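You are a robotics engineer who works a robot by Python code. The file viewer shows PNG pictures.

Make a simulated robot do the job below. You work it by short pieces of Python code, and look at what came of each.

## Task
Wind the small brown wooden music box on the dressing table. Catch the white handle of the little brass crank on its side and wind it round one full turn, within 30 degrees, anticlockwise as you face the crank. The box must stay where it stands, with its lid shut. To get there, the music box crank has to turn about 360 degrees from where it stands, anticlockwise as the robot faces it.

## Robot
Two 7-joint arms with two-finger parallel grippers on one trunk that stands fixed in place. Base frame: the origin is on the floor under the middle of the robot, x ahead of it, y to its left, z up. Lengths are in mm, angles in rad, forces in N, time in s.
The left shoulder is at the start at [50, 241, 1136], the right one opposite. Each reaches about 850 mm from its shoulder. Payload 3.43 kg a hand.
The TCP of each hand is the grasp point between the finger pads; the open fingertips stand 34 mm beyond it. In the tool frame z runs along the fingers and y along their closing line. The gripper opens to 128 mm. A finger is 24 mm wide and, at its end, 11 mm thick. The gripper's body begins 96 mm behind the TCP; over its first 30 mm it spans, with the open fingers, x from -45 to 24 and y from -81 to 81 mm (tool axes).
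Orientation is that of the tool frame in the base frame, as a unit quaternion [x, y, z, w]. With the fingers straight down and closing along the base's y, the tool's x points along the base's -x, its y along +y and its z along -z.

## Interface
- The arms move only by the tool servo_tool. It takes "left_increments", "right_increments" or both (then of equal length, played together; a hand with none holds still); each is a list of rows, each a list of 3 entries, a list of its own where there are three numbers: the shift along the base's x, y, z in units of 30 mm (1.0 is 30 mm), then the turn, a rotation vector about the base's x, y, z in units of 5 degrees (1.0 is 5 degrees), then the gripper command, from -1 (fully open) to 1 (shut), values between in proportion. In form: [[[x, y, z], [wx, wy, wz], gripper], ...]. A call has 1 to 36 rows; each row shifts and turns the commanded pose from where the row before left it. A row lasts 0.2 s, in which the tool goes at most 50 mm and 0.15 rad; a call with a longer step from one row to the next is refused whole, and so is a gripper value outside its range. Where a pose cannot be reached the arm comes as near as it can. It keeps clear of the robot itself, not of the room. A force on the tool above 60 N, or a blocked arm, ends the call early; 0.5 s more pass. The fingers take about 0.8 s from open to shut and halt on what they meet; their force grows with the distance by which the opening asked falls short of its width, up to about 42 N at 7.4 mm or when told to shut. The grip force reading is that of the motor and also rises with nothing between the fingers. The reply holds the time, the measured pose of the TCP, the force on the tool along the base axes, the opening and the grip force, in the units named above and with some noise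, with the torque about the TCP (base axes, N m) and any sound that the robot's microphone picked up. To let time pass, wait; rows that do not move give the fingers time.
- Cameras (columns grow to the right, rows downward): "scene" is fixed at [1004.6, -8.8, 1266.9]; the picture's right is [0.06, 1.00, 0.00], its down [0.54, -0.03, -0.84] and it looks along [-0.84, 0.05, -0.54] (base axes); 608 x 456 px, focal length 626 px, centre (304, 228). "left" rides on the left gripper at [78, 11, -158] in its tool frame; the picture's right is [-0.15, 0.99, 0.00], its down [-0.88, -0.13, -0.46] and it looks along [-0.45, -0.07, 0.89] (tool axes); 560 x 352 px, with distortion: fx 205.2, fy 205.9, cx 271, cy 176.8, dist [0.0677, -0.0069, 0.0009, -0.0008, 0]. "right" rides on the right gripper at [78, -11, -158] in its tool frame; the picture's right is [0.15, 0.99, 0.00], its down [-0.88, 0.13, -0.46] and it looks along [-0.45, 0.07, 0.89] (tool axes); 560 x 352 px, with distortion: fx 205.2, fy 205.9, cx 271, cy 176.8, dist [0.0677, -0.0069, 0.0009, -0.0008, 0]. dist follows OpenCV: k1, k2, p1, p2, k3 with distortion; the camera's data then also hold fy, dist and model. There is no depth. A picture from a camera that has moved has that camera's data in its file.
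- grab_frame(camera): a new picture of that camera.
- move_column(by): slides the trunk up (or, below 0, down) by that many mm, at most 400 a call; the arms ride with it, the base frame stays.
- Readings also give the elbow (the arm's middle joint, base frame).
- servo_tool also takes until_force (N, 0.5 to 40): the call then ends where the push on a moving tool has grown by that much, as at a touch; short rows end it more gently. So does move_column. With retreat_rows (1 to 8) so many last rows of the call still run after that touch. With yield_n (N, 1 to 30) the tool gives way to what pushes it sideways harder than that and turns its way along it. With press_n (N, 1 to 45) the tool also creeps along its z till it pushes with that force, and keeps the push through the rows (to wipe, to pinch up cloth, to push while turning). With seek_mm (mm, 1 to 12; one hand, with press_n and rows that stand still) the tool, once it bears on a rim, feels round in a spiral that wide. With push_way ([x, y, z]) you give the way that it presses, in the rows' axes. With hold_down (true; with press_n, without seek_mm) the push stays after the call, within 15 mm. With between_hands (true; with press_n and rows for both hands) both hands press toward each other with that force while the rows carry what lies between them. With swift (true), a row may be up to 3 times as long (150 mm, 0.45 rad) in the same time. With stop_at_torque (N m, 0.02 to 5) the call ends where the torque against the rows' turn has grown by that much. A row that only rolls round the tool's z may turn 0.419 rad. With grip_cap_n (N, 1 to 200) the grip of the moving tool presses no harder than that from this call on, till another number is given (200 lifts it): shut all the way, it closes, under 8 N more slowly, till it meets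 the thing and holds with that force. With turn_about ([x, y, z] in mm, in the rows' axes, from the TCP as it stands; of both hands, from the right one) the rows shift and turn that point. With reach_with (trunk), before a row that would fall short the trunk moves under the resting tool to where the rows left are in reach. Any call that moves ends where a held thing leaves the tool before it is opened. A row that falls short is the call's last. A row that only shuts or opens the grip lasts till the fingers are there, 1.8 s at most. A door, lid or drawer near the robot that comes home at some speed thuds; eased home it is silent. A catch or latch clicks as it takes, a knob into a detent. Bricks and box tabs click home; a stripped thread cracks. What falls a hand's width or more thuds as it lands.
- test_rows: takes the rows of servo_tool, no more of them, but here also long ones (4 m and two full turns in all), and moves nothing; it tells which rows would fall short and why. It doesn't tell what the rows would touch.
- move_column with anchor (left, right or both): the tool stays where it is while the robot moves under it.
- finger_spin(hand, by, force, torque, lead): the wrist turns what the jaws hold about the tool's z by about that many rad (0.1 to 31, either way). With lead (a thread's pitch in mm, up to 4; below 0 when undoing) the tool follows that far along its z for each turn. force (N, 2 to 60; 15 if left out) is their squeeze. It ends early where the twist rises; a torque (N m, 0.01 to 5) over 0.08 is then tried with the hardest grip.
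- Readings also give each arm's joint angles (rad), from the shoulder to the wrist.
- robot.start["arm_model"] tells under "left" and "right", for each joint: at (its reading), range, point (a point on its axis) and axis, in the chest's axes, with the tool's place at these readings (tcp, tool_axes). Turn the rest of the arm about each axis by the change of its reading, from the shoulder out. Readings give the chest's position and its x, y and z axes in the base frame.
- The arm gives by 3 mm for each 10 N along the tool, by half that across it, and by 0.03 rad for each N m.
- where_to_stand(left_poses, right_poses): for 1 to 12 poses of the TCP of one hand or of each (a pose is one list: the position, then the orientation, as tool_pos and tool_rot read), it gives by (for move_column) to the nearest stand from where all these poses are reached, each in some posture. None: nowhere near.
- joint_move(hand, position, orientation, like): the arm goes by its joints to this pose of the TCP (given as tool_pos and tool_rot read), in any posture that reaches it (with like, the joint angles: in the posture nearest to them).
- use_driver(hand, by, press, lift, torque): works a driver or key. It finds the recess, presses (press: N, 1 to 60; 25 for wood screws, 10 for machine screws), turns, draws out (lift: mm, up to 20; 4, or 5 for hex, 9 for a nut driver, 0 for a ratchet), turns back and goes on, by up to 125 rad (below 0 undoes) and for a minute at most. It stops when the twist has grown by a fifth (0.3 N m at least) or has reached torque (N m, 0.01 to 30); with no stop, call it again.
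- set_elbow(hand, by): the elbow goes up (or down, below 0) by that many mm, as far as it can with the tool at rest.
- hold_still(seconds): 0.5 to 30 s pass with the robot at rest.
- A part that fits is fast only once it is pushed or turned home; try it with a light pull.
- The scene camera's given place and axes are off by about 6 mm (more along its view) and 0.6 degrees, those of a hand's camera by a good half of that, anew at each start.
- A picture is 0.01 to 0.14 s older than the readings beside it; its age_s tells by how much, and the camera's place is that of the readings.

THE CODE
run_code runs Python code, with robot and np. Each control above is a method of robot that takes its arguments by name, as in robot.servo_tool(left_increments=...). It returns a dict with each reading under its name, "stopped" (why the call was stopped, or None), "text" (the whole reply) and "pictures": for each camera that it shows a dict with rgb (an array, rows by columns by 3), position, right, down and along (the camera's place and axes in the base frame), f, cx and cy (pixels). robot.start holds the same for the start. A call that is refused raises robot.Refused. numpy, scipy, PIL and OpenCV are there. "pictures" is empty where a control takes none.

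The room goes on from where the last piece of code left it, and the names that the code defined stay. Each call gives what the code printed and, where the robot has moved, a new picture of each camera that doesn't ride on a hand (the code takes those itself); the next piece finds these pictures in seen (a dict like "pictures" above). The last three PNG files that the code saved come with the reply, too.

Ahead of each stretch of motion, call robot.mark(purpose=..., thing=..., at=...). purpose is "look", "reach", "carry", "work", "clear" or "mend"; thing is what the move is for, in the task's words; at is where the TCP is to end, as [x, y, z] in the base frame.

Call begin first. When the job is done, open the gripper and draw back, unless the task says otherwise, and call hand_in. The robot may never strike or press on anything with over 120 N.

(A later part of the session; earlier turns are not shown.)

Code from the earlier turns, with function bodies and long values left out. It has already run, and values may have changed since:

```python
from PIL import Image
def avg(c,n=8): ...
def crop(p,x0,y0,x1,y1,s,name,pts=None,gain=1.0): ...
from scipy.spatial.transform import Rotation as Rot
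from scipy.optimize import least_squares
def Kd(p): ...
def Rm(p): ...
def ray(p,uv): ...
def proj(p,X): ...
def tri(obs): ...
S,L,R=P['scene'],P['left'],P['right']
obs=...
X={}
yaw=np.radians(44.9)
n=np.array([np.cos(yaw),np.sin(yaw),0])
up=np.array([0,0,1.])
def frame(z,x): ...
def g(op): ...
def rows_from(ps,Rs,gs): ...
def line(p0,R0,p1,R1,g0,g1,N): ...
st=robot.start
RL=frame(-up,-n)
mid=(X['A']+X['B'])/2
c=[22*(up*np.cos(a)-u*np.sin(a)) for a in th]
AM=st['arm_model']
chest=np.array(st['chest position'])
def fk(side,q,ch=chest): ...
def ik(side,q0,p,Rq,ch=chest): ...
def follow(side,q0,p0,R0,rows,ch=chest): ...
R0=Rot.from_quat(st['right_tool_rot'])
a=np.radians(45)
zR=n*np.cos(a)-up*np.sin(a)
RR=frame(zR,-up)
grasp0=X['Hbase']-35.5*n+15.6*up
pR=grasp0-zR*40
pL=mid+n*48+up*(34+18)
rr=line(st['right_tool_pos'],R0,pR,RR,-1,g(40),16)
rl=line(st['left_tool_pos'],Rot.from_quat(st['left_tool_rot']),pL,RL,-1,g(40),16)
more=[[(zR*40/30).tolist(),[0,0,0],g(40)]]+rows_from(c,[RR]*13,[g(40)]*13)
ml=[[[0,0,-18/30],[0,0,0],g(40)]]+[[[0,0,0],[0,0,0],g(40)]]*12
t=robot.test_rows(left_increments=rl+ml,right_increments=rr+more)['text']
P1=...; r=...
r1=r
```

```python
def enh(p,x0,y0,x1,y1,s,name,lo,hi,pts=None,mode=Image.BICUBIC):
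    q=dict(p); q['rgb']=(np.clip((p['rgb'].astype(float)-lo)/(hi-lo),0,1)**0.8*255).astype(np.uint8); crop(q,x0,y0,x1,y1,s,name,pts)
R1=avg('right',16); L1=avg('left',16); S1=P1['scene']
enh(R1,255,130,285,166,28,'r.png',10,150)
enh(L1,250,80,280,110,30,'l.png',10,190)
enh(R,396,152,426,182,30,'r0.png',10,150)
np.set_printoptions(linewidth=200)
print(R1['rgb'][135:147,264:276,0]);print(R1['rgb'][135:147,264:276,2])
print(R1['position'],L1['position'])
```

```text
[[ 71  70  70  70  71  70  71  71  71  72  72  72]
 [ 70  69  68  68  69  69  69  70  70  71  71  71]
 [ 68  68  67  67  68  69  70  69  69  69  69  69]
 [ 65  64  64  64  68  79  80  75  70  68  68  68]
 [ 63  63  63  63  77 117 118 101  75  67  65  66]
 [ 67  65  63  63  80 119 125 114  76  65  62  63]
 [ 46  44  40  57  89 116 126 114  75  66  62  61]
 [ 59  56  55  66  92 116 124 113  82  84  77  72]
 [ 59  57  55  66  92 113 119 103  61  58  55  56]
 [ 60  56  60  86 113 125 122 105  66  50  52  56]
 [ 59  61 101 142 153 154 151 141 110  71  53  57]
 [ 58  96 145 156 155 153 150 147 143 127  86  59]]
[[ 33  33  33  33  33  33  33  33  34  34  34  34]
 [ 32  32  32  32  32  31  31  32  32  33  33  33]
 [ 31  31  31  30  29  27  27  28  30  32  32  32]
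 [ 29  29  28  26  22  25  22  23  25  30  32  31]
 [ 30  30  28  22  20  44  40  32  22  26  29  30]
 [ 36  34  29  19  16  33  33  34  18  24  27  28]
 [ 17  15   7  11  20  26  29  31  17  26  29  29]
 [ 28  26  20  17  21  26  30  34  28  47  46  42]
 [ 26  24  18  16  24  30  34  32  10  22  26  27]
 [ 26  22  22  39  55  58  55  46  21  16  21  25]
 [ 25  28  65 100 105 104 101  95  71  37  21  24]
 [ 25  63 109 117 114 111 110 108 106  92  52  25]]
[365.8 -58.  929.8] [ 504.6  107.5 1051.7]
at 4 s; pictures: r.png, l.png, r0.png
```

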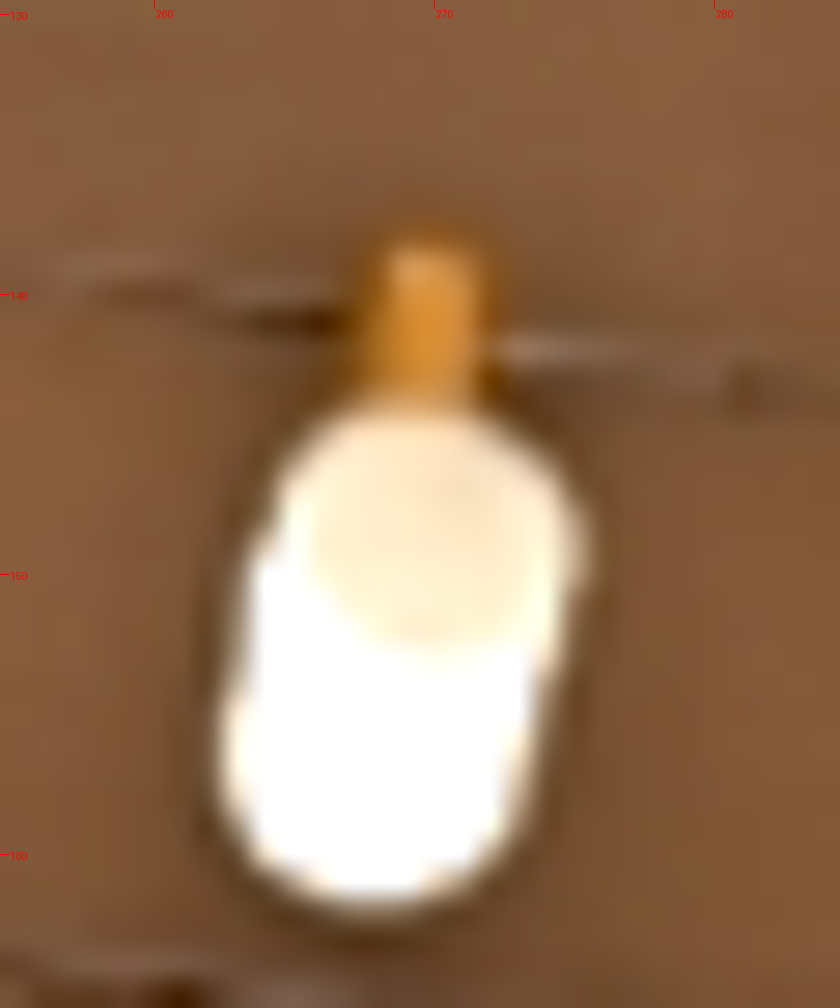

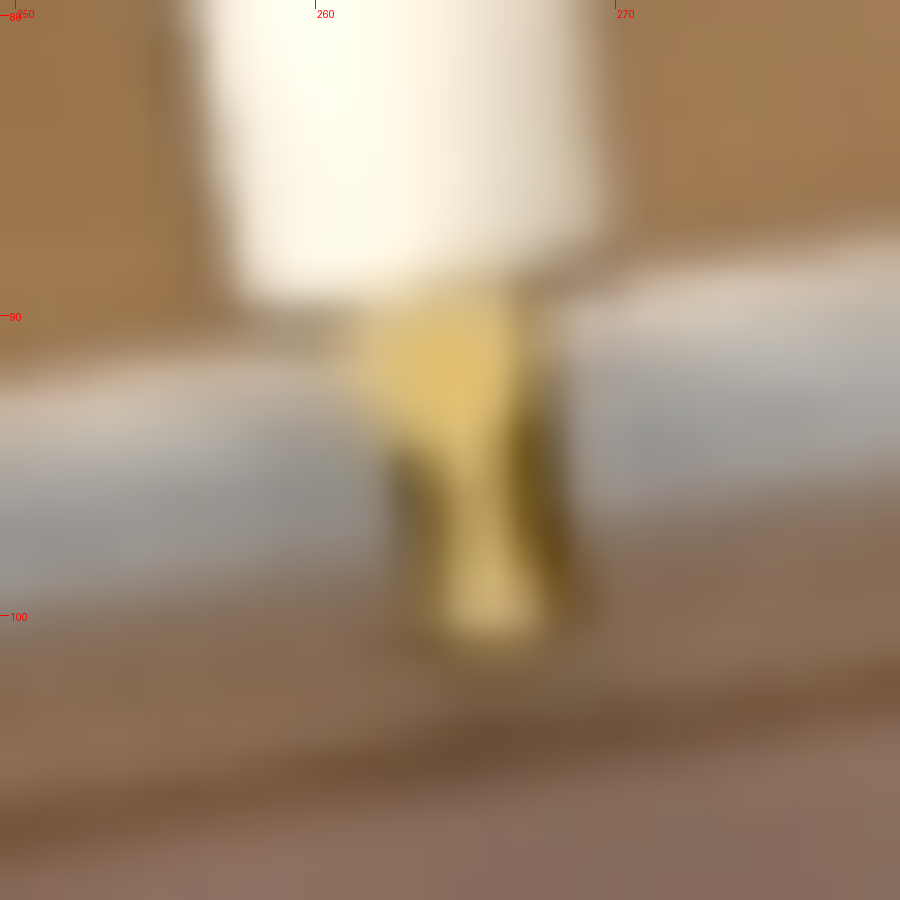

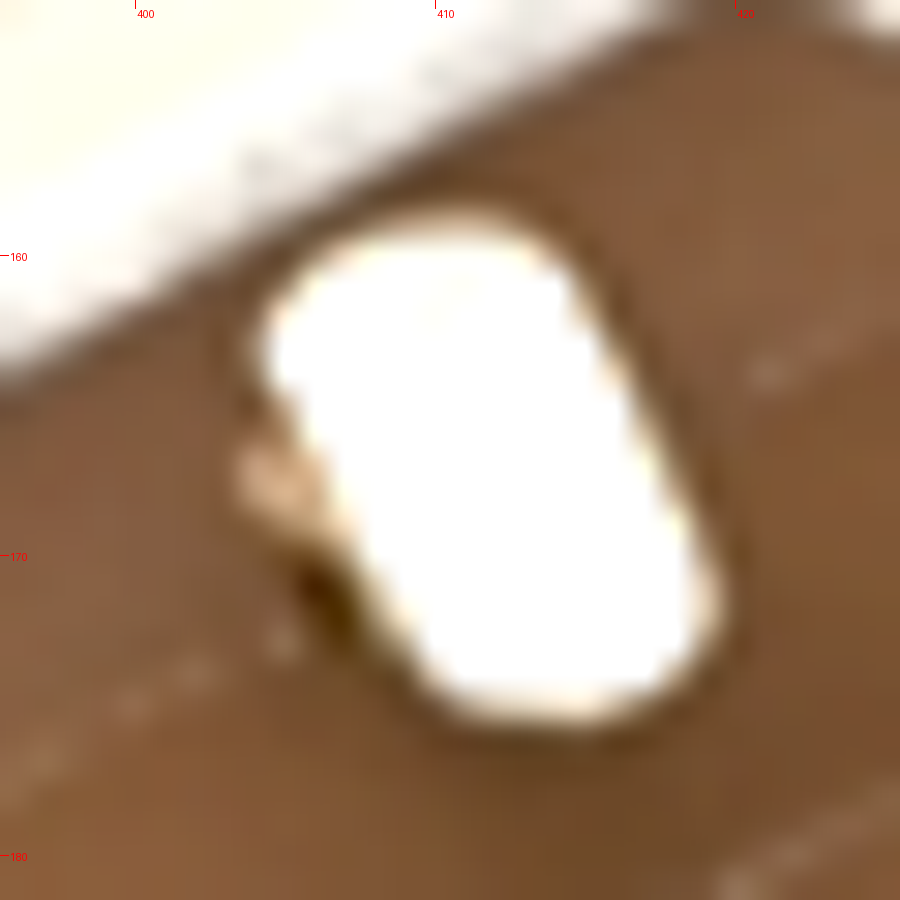

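```python
def adj(p,e):
    q=dict(p); M=Rm(p); q['position']=np.array(p['position'])+M.T@e[:3]; M2=Rot.from_rotvec(e[3:]).as_matrix()@M
    q['right'],q['down'],q['along']=M2; return q
names=['ox','oy','oz','yaw','W','Lg','ov','H','hu','hz','ht','hb','cu','cz','ez','at']
x0=np.array([532.5,121.4,843.3,yaw,91,121,2,78,1,-15,37,15,0,-37,2,4.])
def model(x):
    d=dict(zip(names,x)); O=x[:3]; n_=np.array([np.cos(d['yaw']),np.sin(d['yaw']),0]);u_=np.cross(n_,up)
    F=lambda a,b,c_:O+a*n_+b*u_+c_*up
    W=d['W']/2;ov=d['ov']
    e=np.array([d['hu']-d['cu'],d['hz']-d['cz']]);e/=np.linalg.norm(e)
    return dict(A=F(0,-W,0),B=F(0,W,0),C=F(d['Lg'],W,0),D=F(d['Lg'],-W,0),Ab=F(ov,-W+ov,-d['H']),Bb=F(ov,W-ov,-d['H']),Db=F(d['Lg']-ov,-W+ov,-d['H']),
      Htip=F(-d['ht'],d['hu'],d['hz']),Hbase=F(-d['hb'],d['hu'],d['hz']),Sh=F(ov,d['cu'],d['cz']),
      Eb=F(-d['hb']+.3,d['cu']-e[0]*d['ez'],d['cz']-e[1]*d['ez']),Ebm=F(-d['hb']+d['at']/2,d['cu']-e[0]*d['ez'],d['cz']-e[1]*d['ez']),
      Et=F(-d['hb']+d['at']/2,d['hu']+e[0]*d['ez'],d['hz']+e[1]*d['ez']))
O_=[]
for k,o in obs.items():
    for p,uv in o: O_.append((k,p,0 if p is S else 1 if p is L else 2,uv,0.6))
O_+=[('Bb',R1,2,(239.5,114.5),.4),('Ab',R1,2,(303.3,123.8),.4),('Htip',R1,2,(269.6,149.2),.4),('Hbase',R1,2,(267.7,157),.4),('Eb',R1,2,(270.2,138.3),.3),
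('A',L1,1,(314.3,97.3),.6),('B',L1,1,(218.6,112.2),.6),('Ab',L1,1,(300.5,91.5),.6),('Bb',L1,1,(234,102.3),.6),('Htip',L1,1,(259.5,60.5),.5),('Hbase',L1,1,(263.7,88.7),.5),('Sh',L1,1,(266.2,100.8),.6),('Et',L1,1,(263.9,91.3),.6),
('Eb',R,2,(403.6,166.8),.6),('Sh',R,2,(407.7,172.3),.8),('Sh',L,1,(253.3,179.5),.7),('Ebm',L,1,(250.3,177.2),.8),('Et',S,0,(392.5,330.3),.5)]
def res(v):
    m=model(v[:16]);E=v[16:].reshape(3,6);out=[]
    for k,p,i,uv,s in O_: out+=list((proj(adj(p,E[i]),m[k])[0]-uv)/s)
    sg=np.array([[5]*3+[.008]*3,[2.5]*3+[.005]*3,[2.5]*3+[.005]*3])
    return np.r_[out,(E/sg).ravel(),(v[14]-1.5)/1.5,(v[15]-4)/1]
sol=least_squares(res,np.r_[x0,np.zeros(18)],x_scale='jac')
cov=np.linalg.inv(sol.jac.T@sol.jac)
for k,a,s in zip(names,sol.x,np.sqrt(np.diag(cov))):print(k,round(a,3),round(s,3))
E=sol.x[16:].reshape(3,6);print(E[:,:3],np.degrees(E[:,3:]),np.degrees(sol.x[3]))
print(np.sqrt(np.mean(sol.fun**2)))
for (k,p,i,uv,s),e in zip(O_,sol.fun[:2*len(O_)].reshape(-1,2)):
    if abs(e).max()>1.2:print(k,i,uv,e*s)
M=model(sol.x[:16]);print(M)
# finger tips, projected
pt=np.array(r1['right_tool_pos']);Rt=Rot.from_quat(r1['right_tool_rot'])
tips=np.array([pt+Rt.apply([sx*12,sy*(20.7+t_),34]) for sx in(1,-1) for sy in(1,-1) for t_ in(0,11)])
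pts=np.r_[tips,np.array(list(M.values()))]
crop(R1,228,105,312,185,12,'r.png',proj(adj(R1,E[2]),pts),1.5)
crop(L1,200,15,324,125,9,'l.png',proj(adj(L1,E[1]),pts),1.4)
crop(S1,300,240,470,370,7,'s.png',proj(adj(S1,E[0]),pts))
```

```text
ox 533.171 0.856
oy 121.635 1.144
oz 842.068 1.341
yaw 0.781 0.004
W 91.979 0.514
Lg 121.79 0.662
ov 1.545 0.247
H 79.096 0.601
hu 0.302 0.311
hz -15.114 0.547
ht 37.034 0.411
hb 13.461 0.371
cu 0.429 0.373
cz -41.428 0.815
ez 0.012 0.683
at 4.84 0.714
[[ 1.74  1.49 -3.36]
 [-0.88  0.75  1.89]
 [-0.54 -1.61 -0.65]] [[ 0.05 -0.04 -0.03]
 [ 0.05  0.09 -0.12]
 [-0.08 -0.1   0.01]] 44.75459578365132
0.5557768087864533
Hbase 1 (246.5, 180.7) [0.95 0.54]
Ab 1 (300.5, 91.5) [ 0.78 -0.05]
Eb 2 (403.6, 166.8) [ 0.75 -0.84]
{'A': array([500.79, 154.29, 842.07]), 'B': array([565.55,  88.98, 842.07]), 'C': array([652.04, 174.73, 842.07]), 'D': array([587.28, 240.04, 842.07]), 'Ab': array([502.98, 154.28, 762.97]), 'Bb': array([565.56,  91.16, 762.97]), 'Db': array([587.27, 237.86, 762.97]), 'Htip': array([507.09,  95.35, 826.95]), 'Hbase': array([523.83, 111.94, 826.95]), 'Sh': array([534.57, 122.42, 800.64]), 'Eb': array([524.13, 112.06, 800.63]), 'Ebm': array([525.63, 113.56, 800.63]), 'Et': array([525.54, 113.65, 826.97])}
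at 4 s; pictures: r.png, l.png, s.png
```

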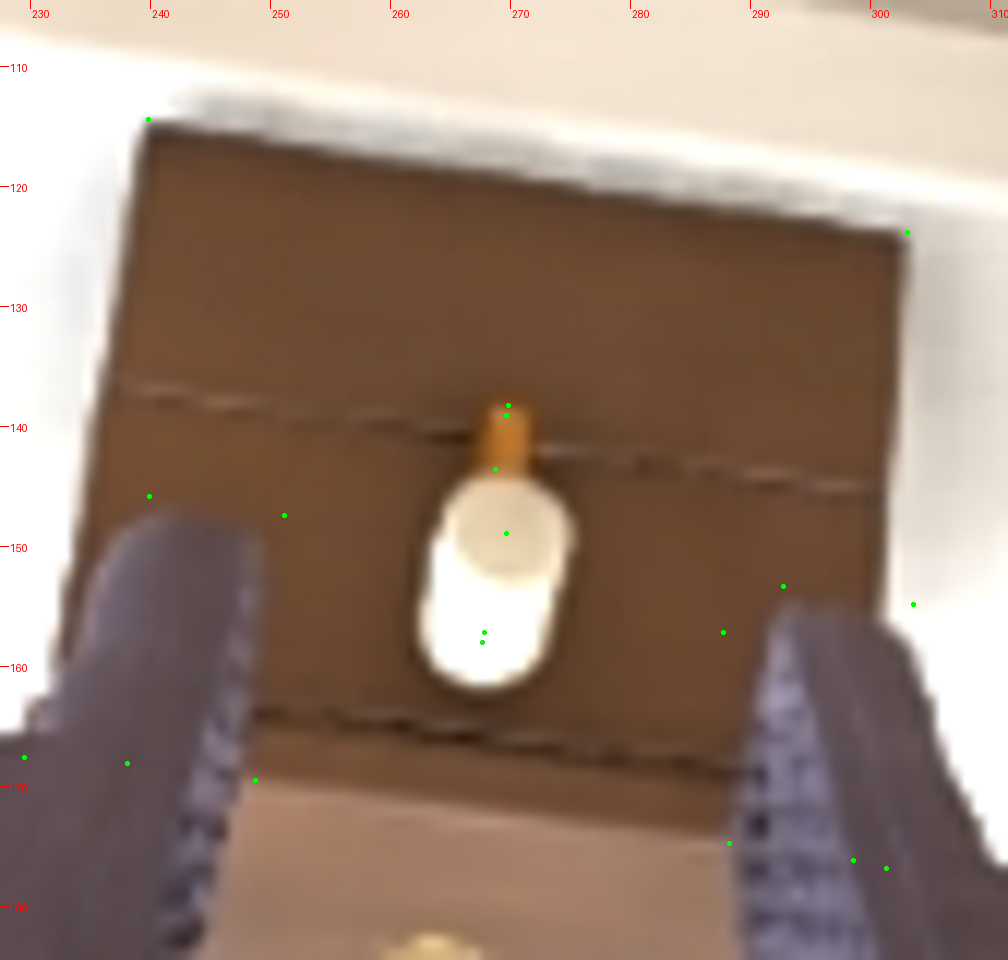

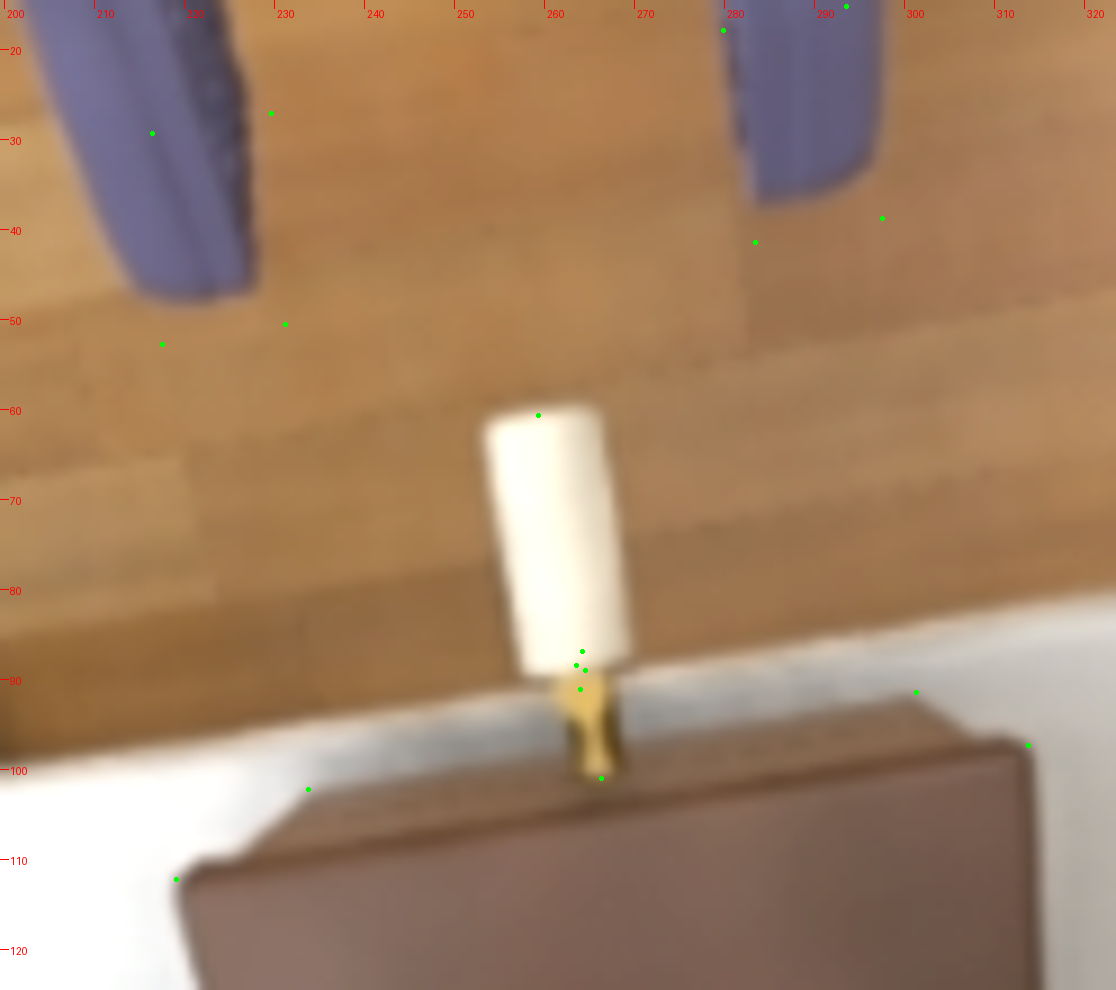

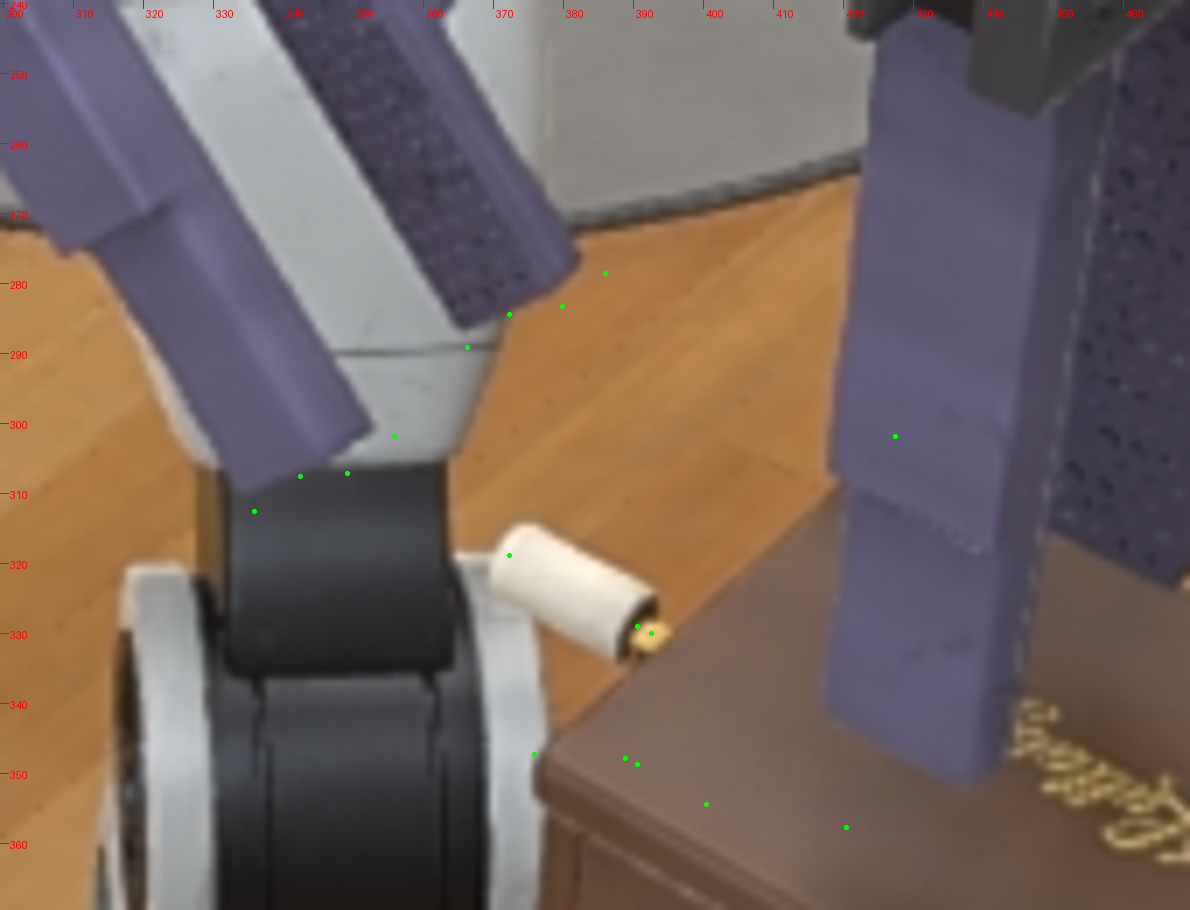

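```python
yaw=sol.x[3]; n=np.array([np.cos(yaw),np.sin(yaw),0]); u=np.cross(n,up)
zR=(n-up)/np.sqrt(2); RR=frame(zR,-up)
grasp=M['Hbase']-35.5*n+14.8*up-1.3*u
rr=line(r1['right_tool_pos'],Rot.from_quat(r1['right_tool_rot']),grasp,RR,g(40),g(26),8)
pl=np.array(r1['left_tool_pos']);Rl=Rot.from_quat(r1['left_tool_rot'])
rl=line(pl,Rl,pl-up*14,Rl,g(40),g(40),8)
robot.mark(purpose='reach',thing='white handle of the crank',at=grasp.tolist())
r=robot.servo_tool(left_increments=rl,right_increments=rr);print(grasp,r['text'])
robot.mark(purpose='work',thing='music box (steady it by its lid)',at=[float(pl[0]),float(pl[1]),875.])
r=robot.servo_tool(left_increments=[[[0,0,0],[0,0,0],g(40)]]*5,press_n=10,hold_down=True);print(r['text'])
r2=r
R2=avg('right',4);L2=avg('left',4)
crop(R2,220,95,330,200,9,'r.png',gain=1.4)
crop(L2,200,30,324,135,9,'l.png',gain=1.4)
```

```text
[497.7   87.87 841.75] clock: 5.7
left_tool_pos: [566.3, 154.7, 881.3]
left_tool_rot: [-0.382, 0.924, 0.002, 0.001]
left_force: [-0.3, -0.3, 0.4]
left_torque: [-0.03, -0.03, 0.0]
left_opening: 41.1
left_gripper_force: 0.1
left_joint angles: [1.585, 0.428, -1.658, 1.211, 1.609, -1.501, 1.566]
left_elbow: [338.3, 353.1, 1138.3]
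right_tool_pos: [497.9, 87.1, 841.3]
right_tool_rot: [-0.351, 0.854, 0.146, 0.355]
right_force: [0.4, 1.1, -0.5]
right_torque: [0.01, 0.0, 0.01]
right_opening: 27.9
right_gripper_force: 0.1
right_joint angles: [1.351, 0.328, -1.737, 1.799, -2.499, 0.871, -2.107]
right_elbow: [339.1, -324.0, 1065.8]
left joints allow a turn about the tool's z of: [4.538, -1.396]
right joints allow a turn about the tool's z of: [6.109, -2.094]
trunk travel left (down, up): [-307.0, 94.0]
chest position: [0.0, 1.5, 1135.8]
chest axes: [[1.0, 0.0, 0.0], [0.0, 1.0, 0.0], [0.0, 0.0, 1.0]]
clock: 7.0
left_tool_pos: [568.0, 154.9, 873.7]
left_tool_rot: [-0.382, 0.924, 0.001, 0.001]
left_force: [-0.8, 1.1, 8.9]
left_mean force: [-0.86, 1.02, 5.83]
left_still pressing with: 10
left_torque: [-0.03, 0.06, 0.01]
left_opening: 40.9
left_gripper_force: 0.1
left_joint angles: [1.569, 0.424, -1.658, 1.204, 1.6, -1.491, 1.562]
left_elbow: [342.0, 350.4, 1134.2]
right_tool_pos: [498.2, 87.3, 842.2]
right_tool_rot: [-0.352, 0.854, 0.146, 0.355]
right_force: [0.7, -0.7, -0.2]
right_mean force: [-0.06, -0.42, 0.16]
right_torque: [0.01, 0.01, 0.01]
right_opening: 27.9
right_gripper_force: 0.0
right_joint angles: [1.351, 0.33, -1.737, 1.799, -2.501, 0.871, -2.107]
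right_elbow: [339.1, -324.0, 1065.8]
left joints allow a turn about the tool's z of: [4.538, -1.396]
trunk travel left (down, up): [-307.0, 94.0]
chest position: [-0.3, 0.5, 1134.6]
chest axes: [[1.0, 0.0, 0.0011], [0.0, 1.0, 0.0001], [-0.0011, -0.0001, 1.0]]
at 7 s; pictures: scene, r.png, l.png
```

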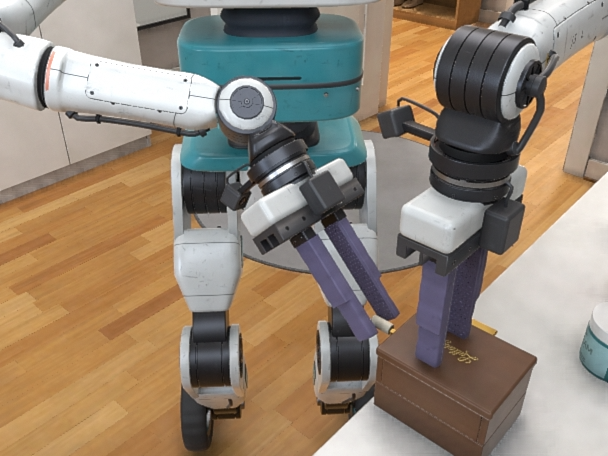

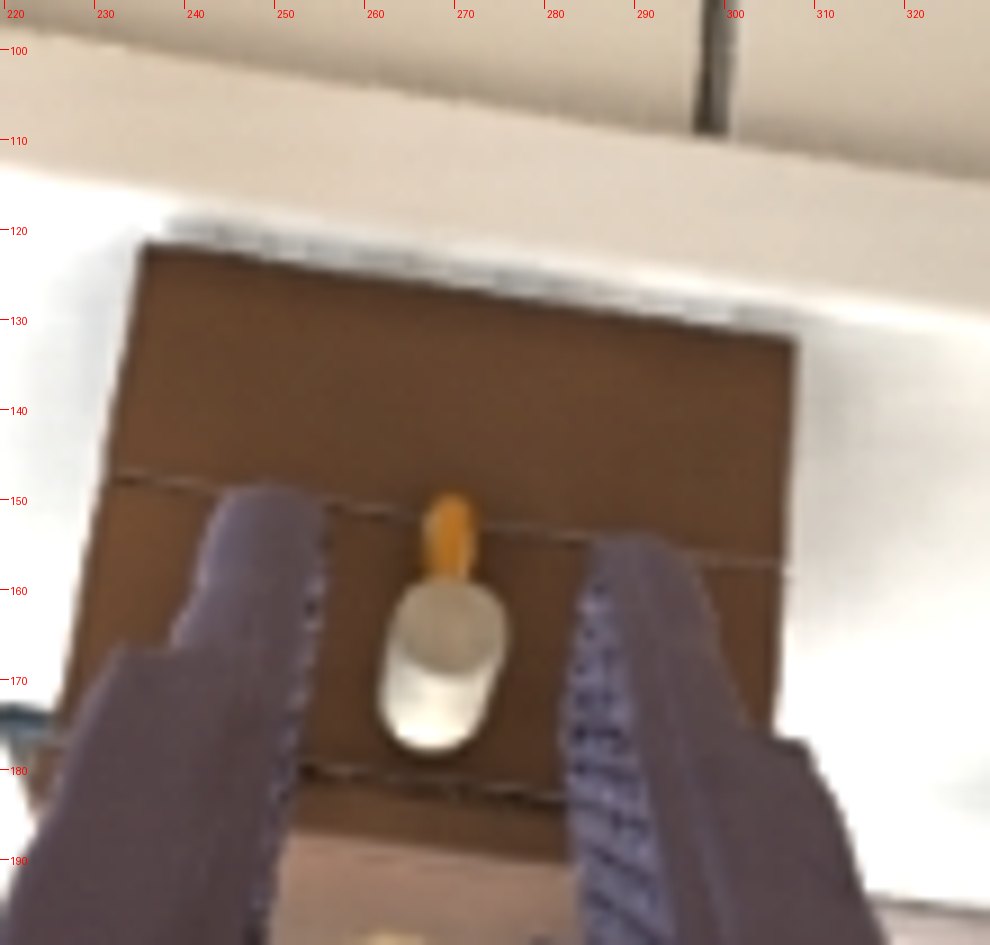

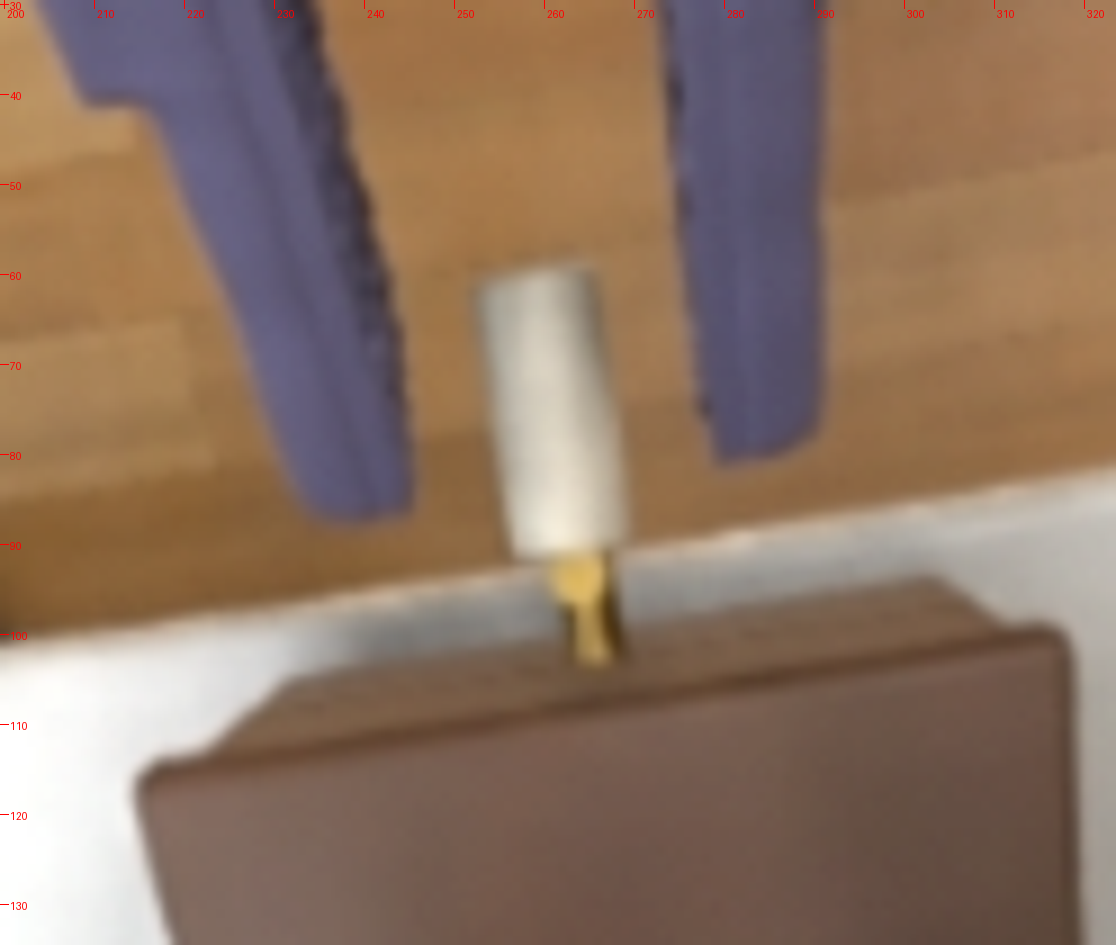

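```python
R2=avg('right',16)
pa=adj(R2,E[2])
print({k:proj(pa,M[k])[0] for k in ['Ab','Bb','Htip','Hbase','Sh','Eb','Ebm']})
for Rr_ in [23,24,25,26]:
    h=M['Hbase']-up*Rr_
    print(Rr_,proj(pa,[h,h+2.5*n,h+15*n]).ravel())
enh(R2,255,144,285,180,28,'r.png',10,150)
print(R2['rgb'][147:161,263:276,0])
```

```text
{'Ab': array([306.95, 132.41]), 'Bb': array([234.47, 121.48]), 'Htip': array([268.14, 164.83]), 'Hbase': array([266.11, 172.76]), 'Sh': array([267.47, 155.52]), 'Eb': array([268.65, 150.16]), 'Ebm': array([268.47, 150.97])}
23 [268.46 152.84 268.25 153.77 267.26 158.16]
24 [268.56 152.   268.35 152.94 267.36 157.36]
25 [268.66 151.16 268.45 152.11 267.45 156.57]
26 [268.76 150.33 268.54 151.29 267.54 155.78]
[[ 68  68  67  67  67  66  66  67  67  68  68  69  69]
 [ 67  66  66  65  65  66  67  67  67  67  68  68  68]
 [ 64  64  63  62  62  67  74  74  70  67  67  67  68]
 [ 63  61  61  60  64  82 103 105  90  71  65  65  65]
 [ 69  62  58  58  73 106 123 125 112  82  66  63  63]
 [ 58  59  60  63  95 122 127 129 117  87  68  61  61]
 [ 58  55  53  62 103 122 128 129 118  90  69  66  64]
 [ 60  58  56  62  98 119 128 128 122  96  60  53  54]
 [ 60  58  56  64  92 116 127 125 123  96  58  52  54]
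 [ 59  56  54  63  87 112 124 123 124  96  59  54  55]
 [ 58  56  54  61  83 108 121 120 123  84  56  55  56]
 [ 58  55  53  55  77 102 115 114 118  69  50  53  55]
 [ 57  54  54  65  93 112 116 114 107  76  56  51  55]
 [ 57  57  86 107 113 113 114 113 113 110  94  70  55]]
at 7 s; pictures: r.png
```

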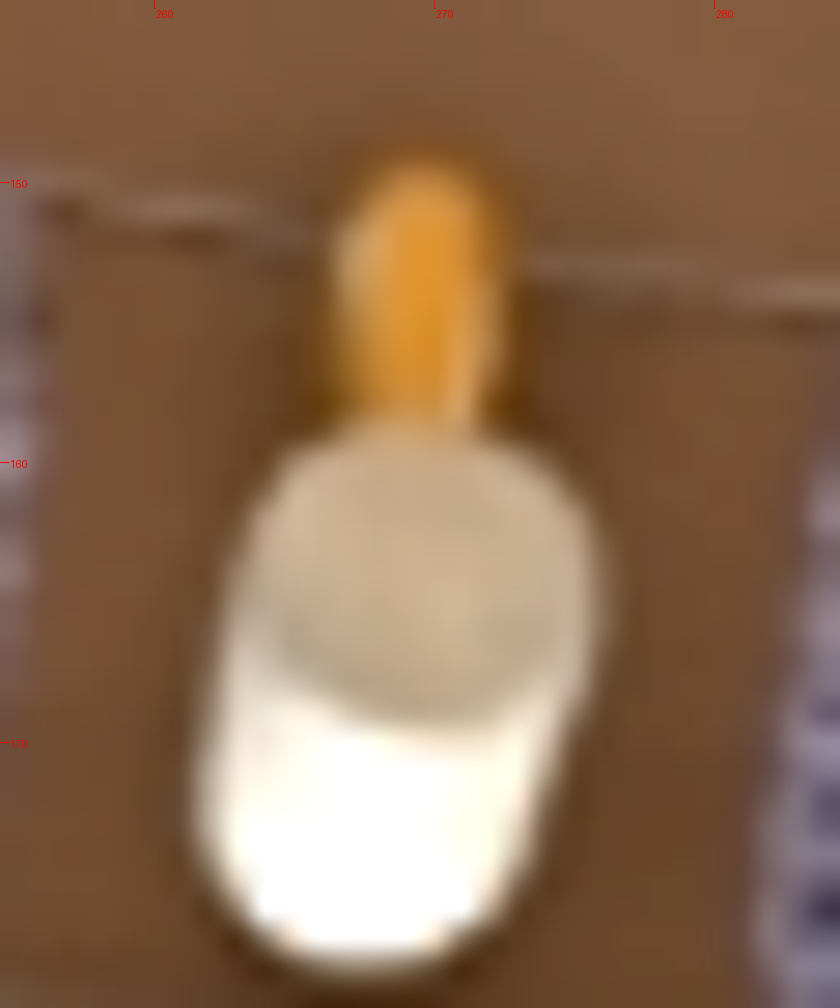

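```python
RAD=25.0
def cpos(deg,rad=None):
    a=np.radians(deg); return (rad or RAD)*(up*np.cos(a)-u*np.sin(a))
def rep(r):
    p=np.array(r['right_tool_pos'])-ctr; f=np.array(r.get('right_mean force',r['right_force'])); tq=np.array(r['right_torque'])
    print('t',r['clock'],'stop',r['stopped'],'ang %.1f rad %.1f n %.1f'%(np.degrees(np.arctan2(-p@u,p[2]))%360,np.hypot(p@u,p[2]),p@n),'F(n,u,z)',np.array([f@n,f@u,f[2]]),'T',np.array([tq@n,tq@u,tq[2]]),'open',r['right_opening'],r['right_gripper_force'],'| left',r['left_tool_pos'],r['left_force'],[ (k,r[k]) for k in r if 'sound' in k or 'hear' in k or 'press' in k])
robot.mark(purpose='reach',thing='white handle of the crank',at=grasp.tolist())
r=robot.servo_tool(right_increments=[[[0,0,0],[0,0,0],1]],grip_cap_n=10)
p0=np.array(r['right_tool_pos']); ctr=p0-cpos(0); rep(r); r3=r
if 7<r['right_opening']<14 and np.linalg.norm(r['right_force'])<8:
    an=[0,4,12,22,32,42,52,62,72,82,90]
    robot.mark(purpose='work',thing='music box crank',at=(ctr+cpos(90)).tolist())
    r=robot.servo_tool(right_increments=rows_from([cpos(a) for a in an],[RR]*len(an),[1]*len(an)),until_force=14)
    rep(r); print(r['text'])
R3=avg('right',4);L3=avg('left',4)
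crop(R3,200,110,330,225,8,'r.png',gain=1.4)
crop(L3,200,30,340,135,8,'l.png',gain=1.4)
```

```text
t 8.8 stop None ang 0.0 rad 25.0 n 0.0 F(n,u,z) [ 0.3  -0.04  0.19] T [-0.   -0.04 -0.03] open 10.9 16.8 | left [568.0, 154.9, 873.8] [-0.8, 0.6, 9.0] [('left_still pressing with', 10)]
t 11.3 stop None ang 83.4 rad 25.1 n -0.1 F(n,u,z) [-1.62  1.35  2.6 ] T [-0.08  0.1  -0.05] open 11.4 8.6 | left [568.0, 154.9, 873.8] [-2.1, 1.2, 9.0] [('left_still pressing with', 10)]
clock: 11.3
left_tool_pos: [568.0, 154.9, 873.8]
left_tool_rot: [-0.382, 0.924, 0.001, 0.001]
left_force: [-2.1, 1.2, 9.0]
left_still pressing with: 10
left_torque: [-0.01, 0.11, -0.02]
left_opening: 40.9
left_gripper_force: 0.0
left_joint angles: [1.569, 0.426, -1.656, 1.206, 1.599, -1.491, 1.562]
left_elbow: [341.1, 350.9, 1131.4]
right_tool_pos: [480.7, 103.9, 819.6]
right_tool_rot: [-0.353, 0.852, 0.145, 0.357]
right_force: [-0.2, -2.1, 2.6]
right_torque: [0.01, -0.13, -0.05]
right_opening: 11.4
right_gripper_force: 8.6
right_joint angles: [1.286, 0.276, -1.754, 1.782, -2.601, 0.894, -2.051]
right_elbow: [340.2, -307.7, 1045.2]
right joints allow a turn about the tool's z of: [5.934, -2.094]
trunk travel left (down, up): [-307.0, 94.0]
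chest position: [-0.4, 0.3, 1134.5]
chest axes: [[1.0, 0.0, 0.0011], [0.0, 1.0, 0.0003], [-0.0011, -0.0003, 1.0]]
at 11 s; pictures: scene, r.png, l.png
```

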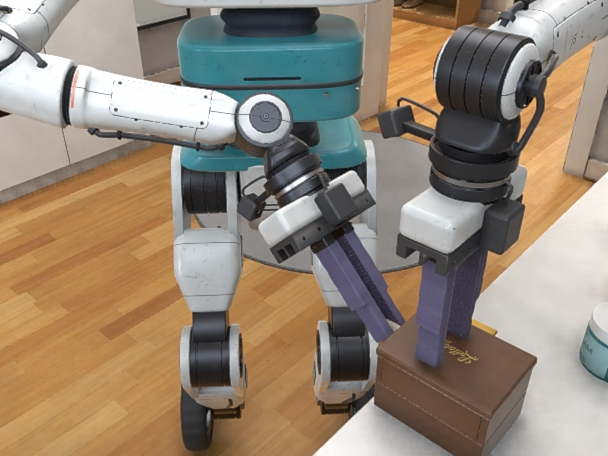

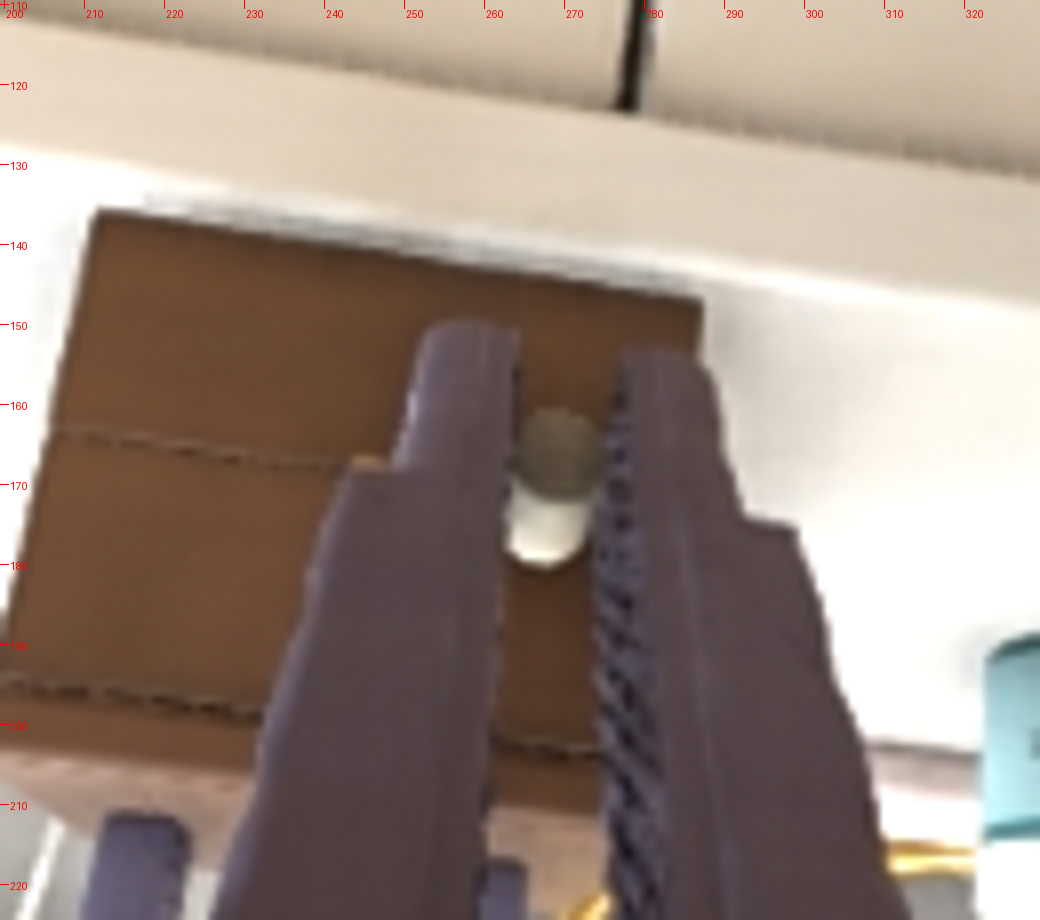

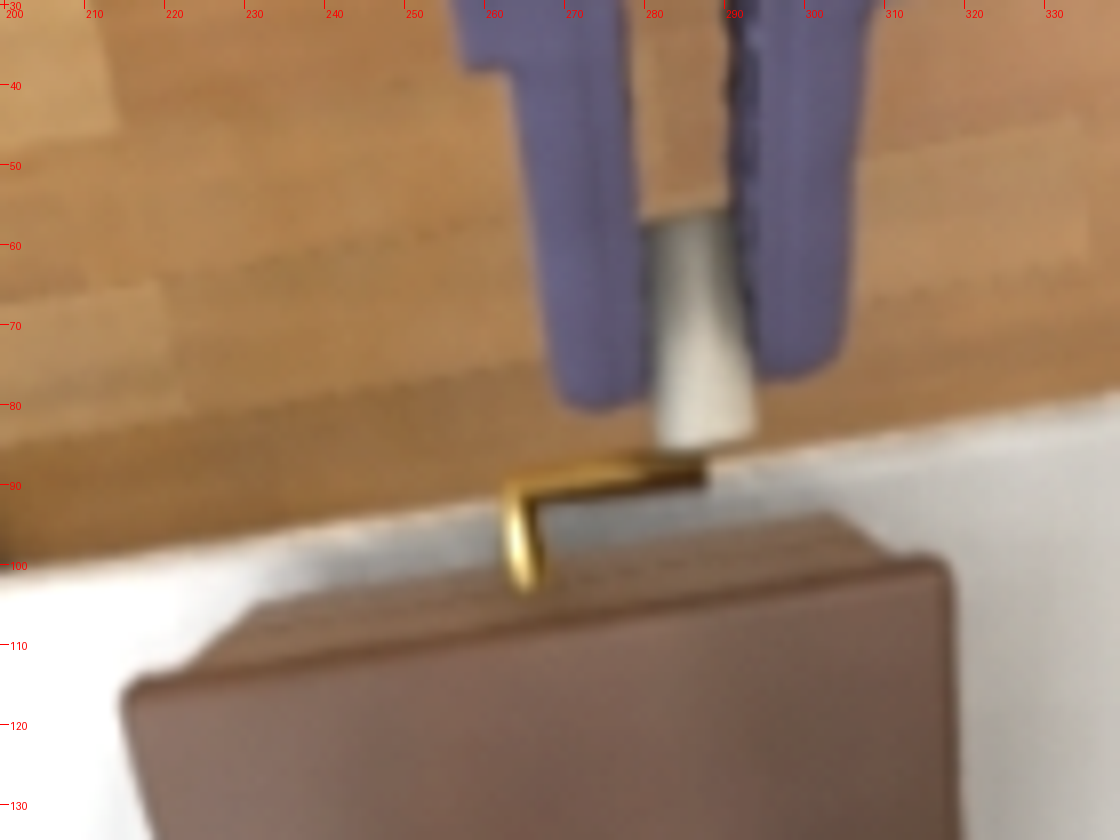

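```python
an=[90,96]+list(range(106,257,10))+[264,270]
robot.mark(purpose='work',thing='music box crank',at=(ctr+cpos(270)).tolist())
r=robot.servo_tool(right_increments=rows_from([cpos(a) for a in an],[RR]*len(an),[1]*len(an)),until_force=14)
rep(r); print(r['text'])
R4=avg('right',4);L4=avg('left',4)
crop(R4,220,110,350,225,8,'r.png',gain=1.4)
crop(L4,200,30,340,135,8,'l.png',gain=1.4)
```

```text
t 15.5 stop None ang 264.8 rad 17.7 n 0.0 F(n,u,z) [ 0.75 -7.43 -0.9 ] T [ 0.11 -0.01  0.31] open 14.7 10.6 | left [569.1, 153.1, 874.4] [2.8, -2.6, 10.7] [('left_still pressing with', 10)]
clock: 15.5
left_tool_pos: [569.1, 153.1, 874.4]
left_tool_rot: [-0.383, 0.924, -0.002, 0.001]
left_force: [2.8, -2.6, 10.7]
left_still pressing with: 10
left_torque: [0.03, 0.06, 0.0]
left_opening: 40.4
left_gripper_force: 0.1
left_joint angles: [1.567, 0.421, -1.653, 1.199, 1.597, -1.489, 1.562]
left_elbow: [340.7, 349.8, 1135.9]
right_tool_pos: [510.7, 73.8, 815.1]
right_tool_rot: [-0.36, 0.851, 0.153, 0.35]
right_force: [-4.7, 5.8, -0.9]
right_torque: [0.07, 0.08, 0.31]
right_opening: 14.7
right_gripper_force: 10.6
right_joint angles: [1.33, 0.354, -1.784, 1.728, -2.494, 0.752, -2.157]
right_elbow: [338.9, -331.4, 1060.4]
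right joints allow a turn about the tool's z of: [6.283, -1.92]
trunk travel left (down, up): [-307.0, 94.0]
chest position: [-0.1, 0.6, 1134.6]
chest axes: [[1.0, 0.0, 0.0008], [0.0, 1.0, 0.0], [-0.0008, 0.0, 1.0]]
at 16 s; pictures: scene, r.png, l.png
```

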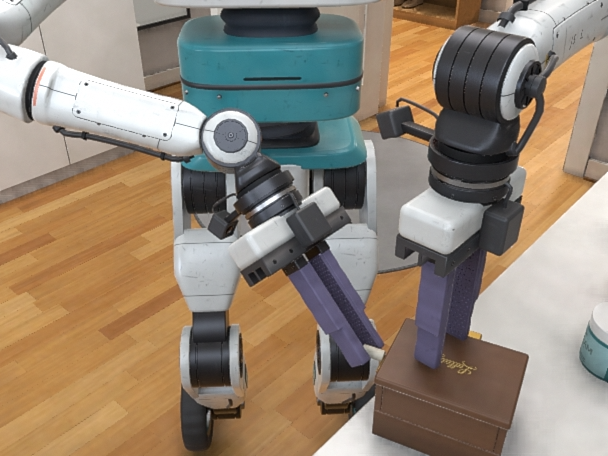

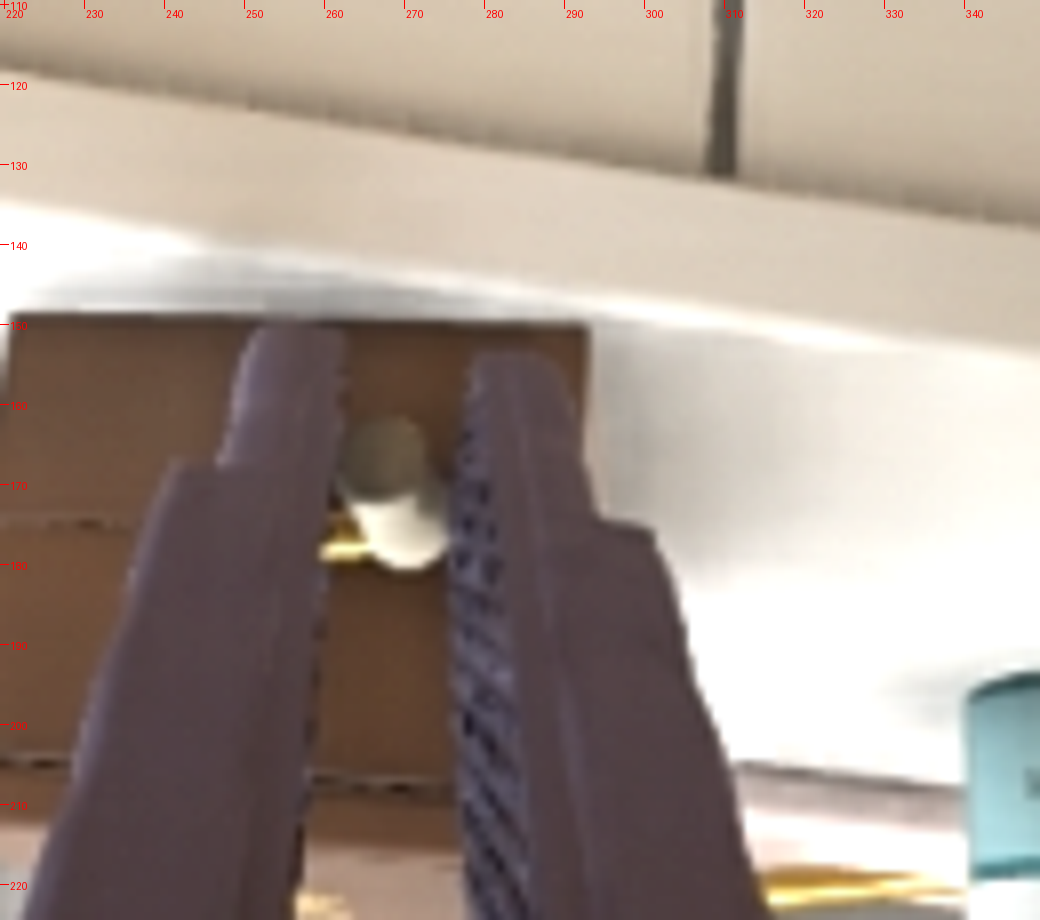

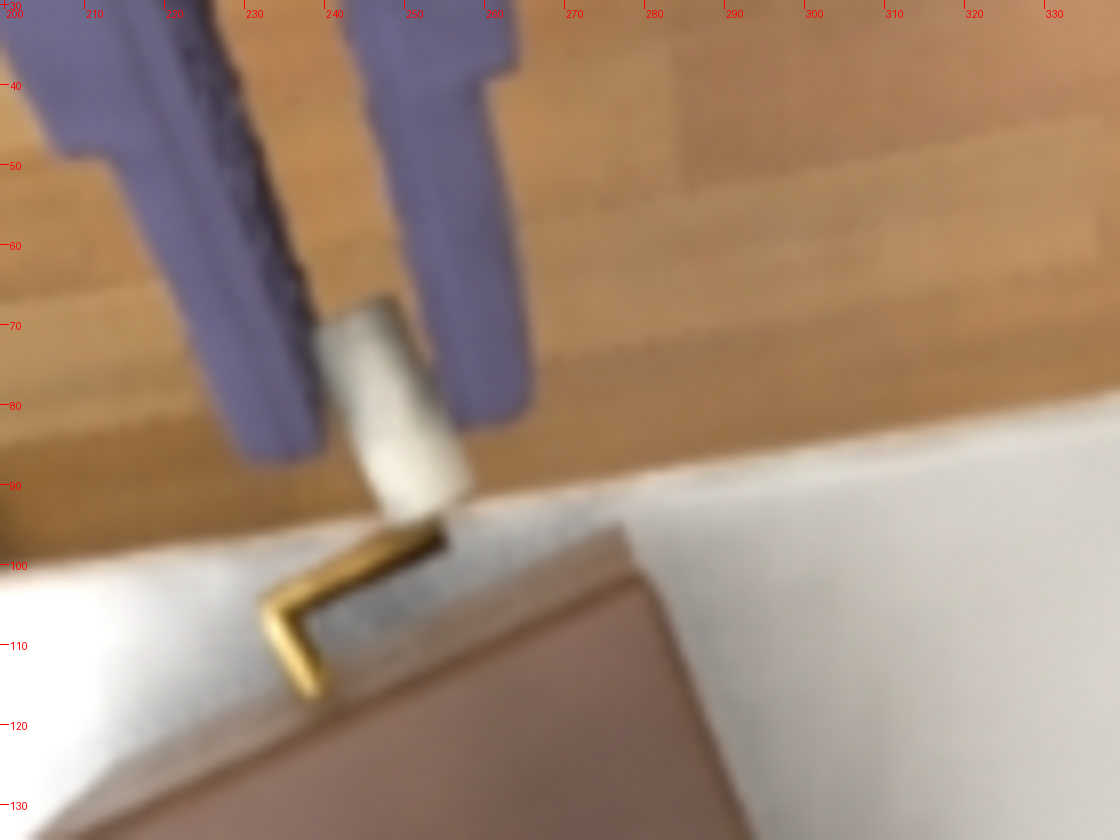

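```python
r4=r
gq=robot.grab_frame(camera='scene');print(gq['text'])
S4=avg('scene',6);R4=avg('right',8);L4=avg('left',8)
for nm,p_,rr_ in [('2',R2,r2),('4',R4,r4)]:
    print(nm,p_['position'],np.array(rr_['right_tool_pos'])+Rot.from_quat(rr_['right_tool_rot']).apply([78,-11,-158]))
print(R3['position'])
for rr_ in [r1,r2,r3,r4]:
    A_=np.array(rr_['chest axes']).T
    a_,b_,_=fk('right',rr_['right_joint angles'],np.zeros(3)); print(A_@a_+rr_['chest position'],rr_['right_tool_pos'])
crop(S4,350,290,550,456,6,'s.png')
crop(L4,180,50,340,230,6,'l.png',gain=1.4)
crop(R4,200,130,310,235,9,'r.png',gain=1.4)
```

```text
taken
2 [385.1 -37.1 898.5] [387.4  -38.14 898.39]
4 [402.9 -53.9 872. ] [403.22 -54.27 871.81]
[370.  -21.  874.8]
[476.59  68.86 872.97] [477.1, 67.3, 873.1]
[498.31  87.41 841.68] [498.2, 87.3, 842.2]
[498.21  87.89 841.95] [498.3, 86.3, 841.7]
[511.21  74.83 812.91] [510.7, 73.8, 815.1]
at 16 s; pictures: s.png, l.png, r.png
```

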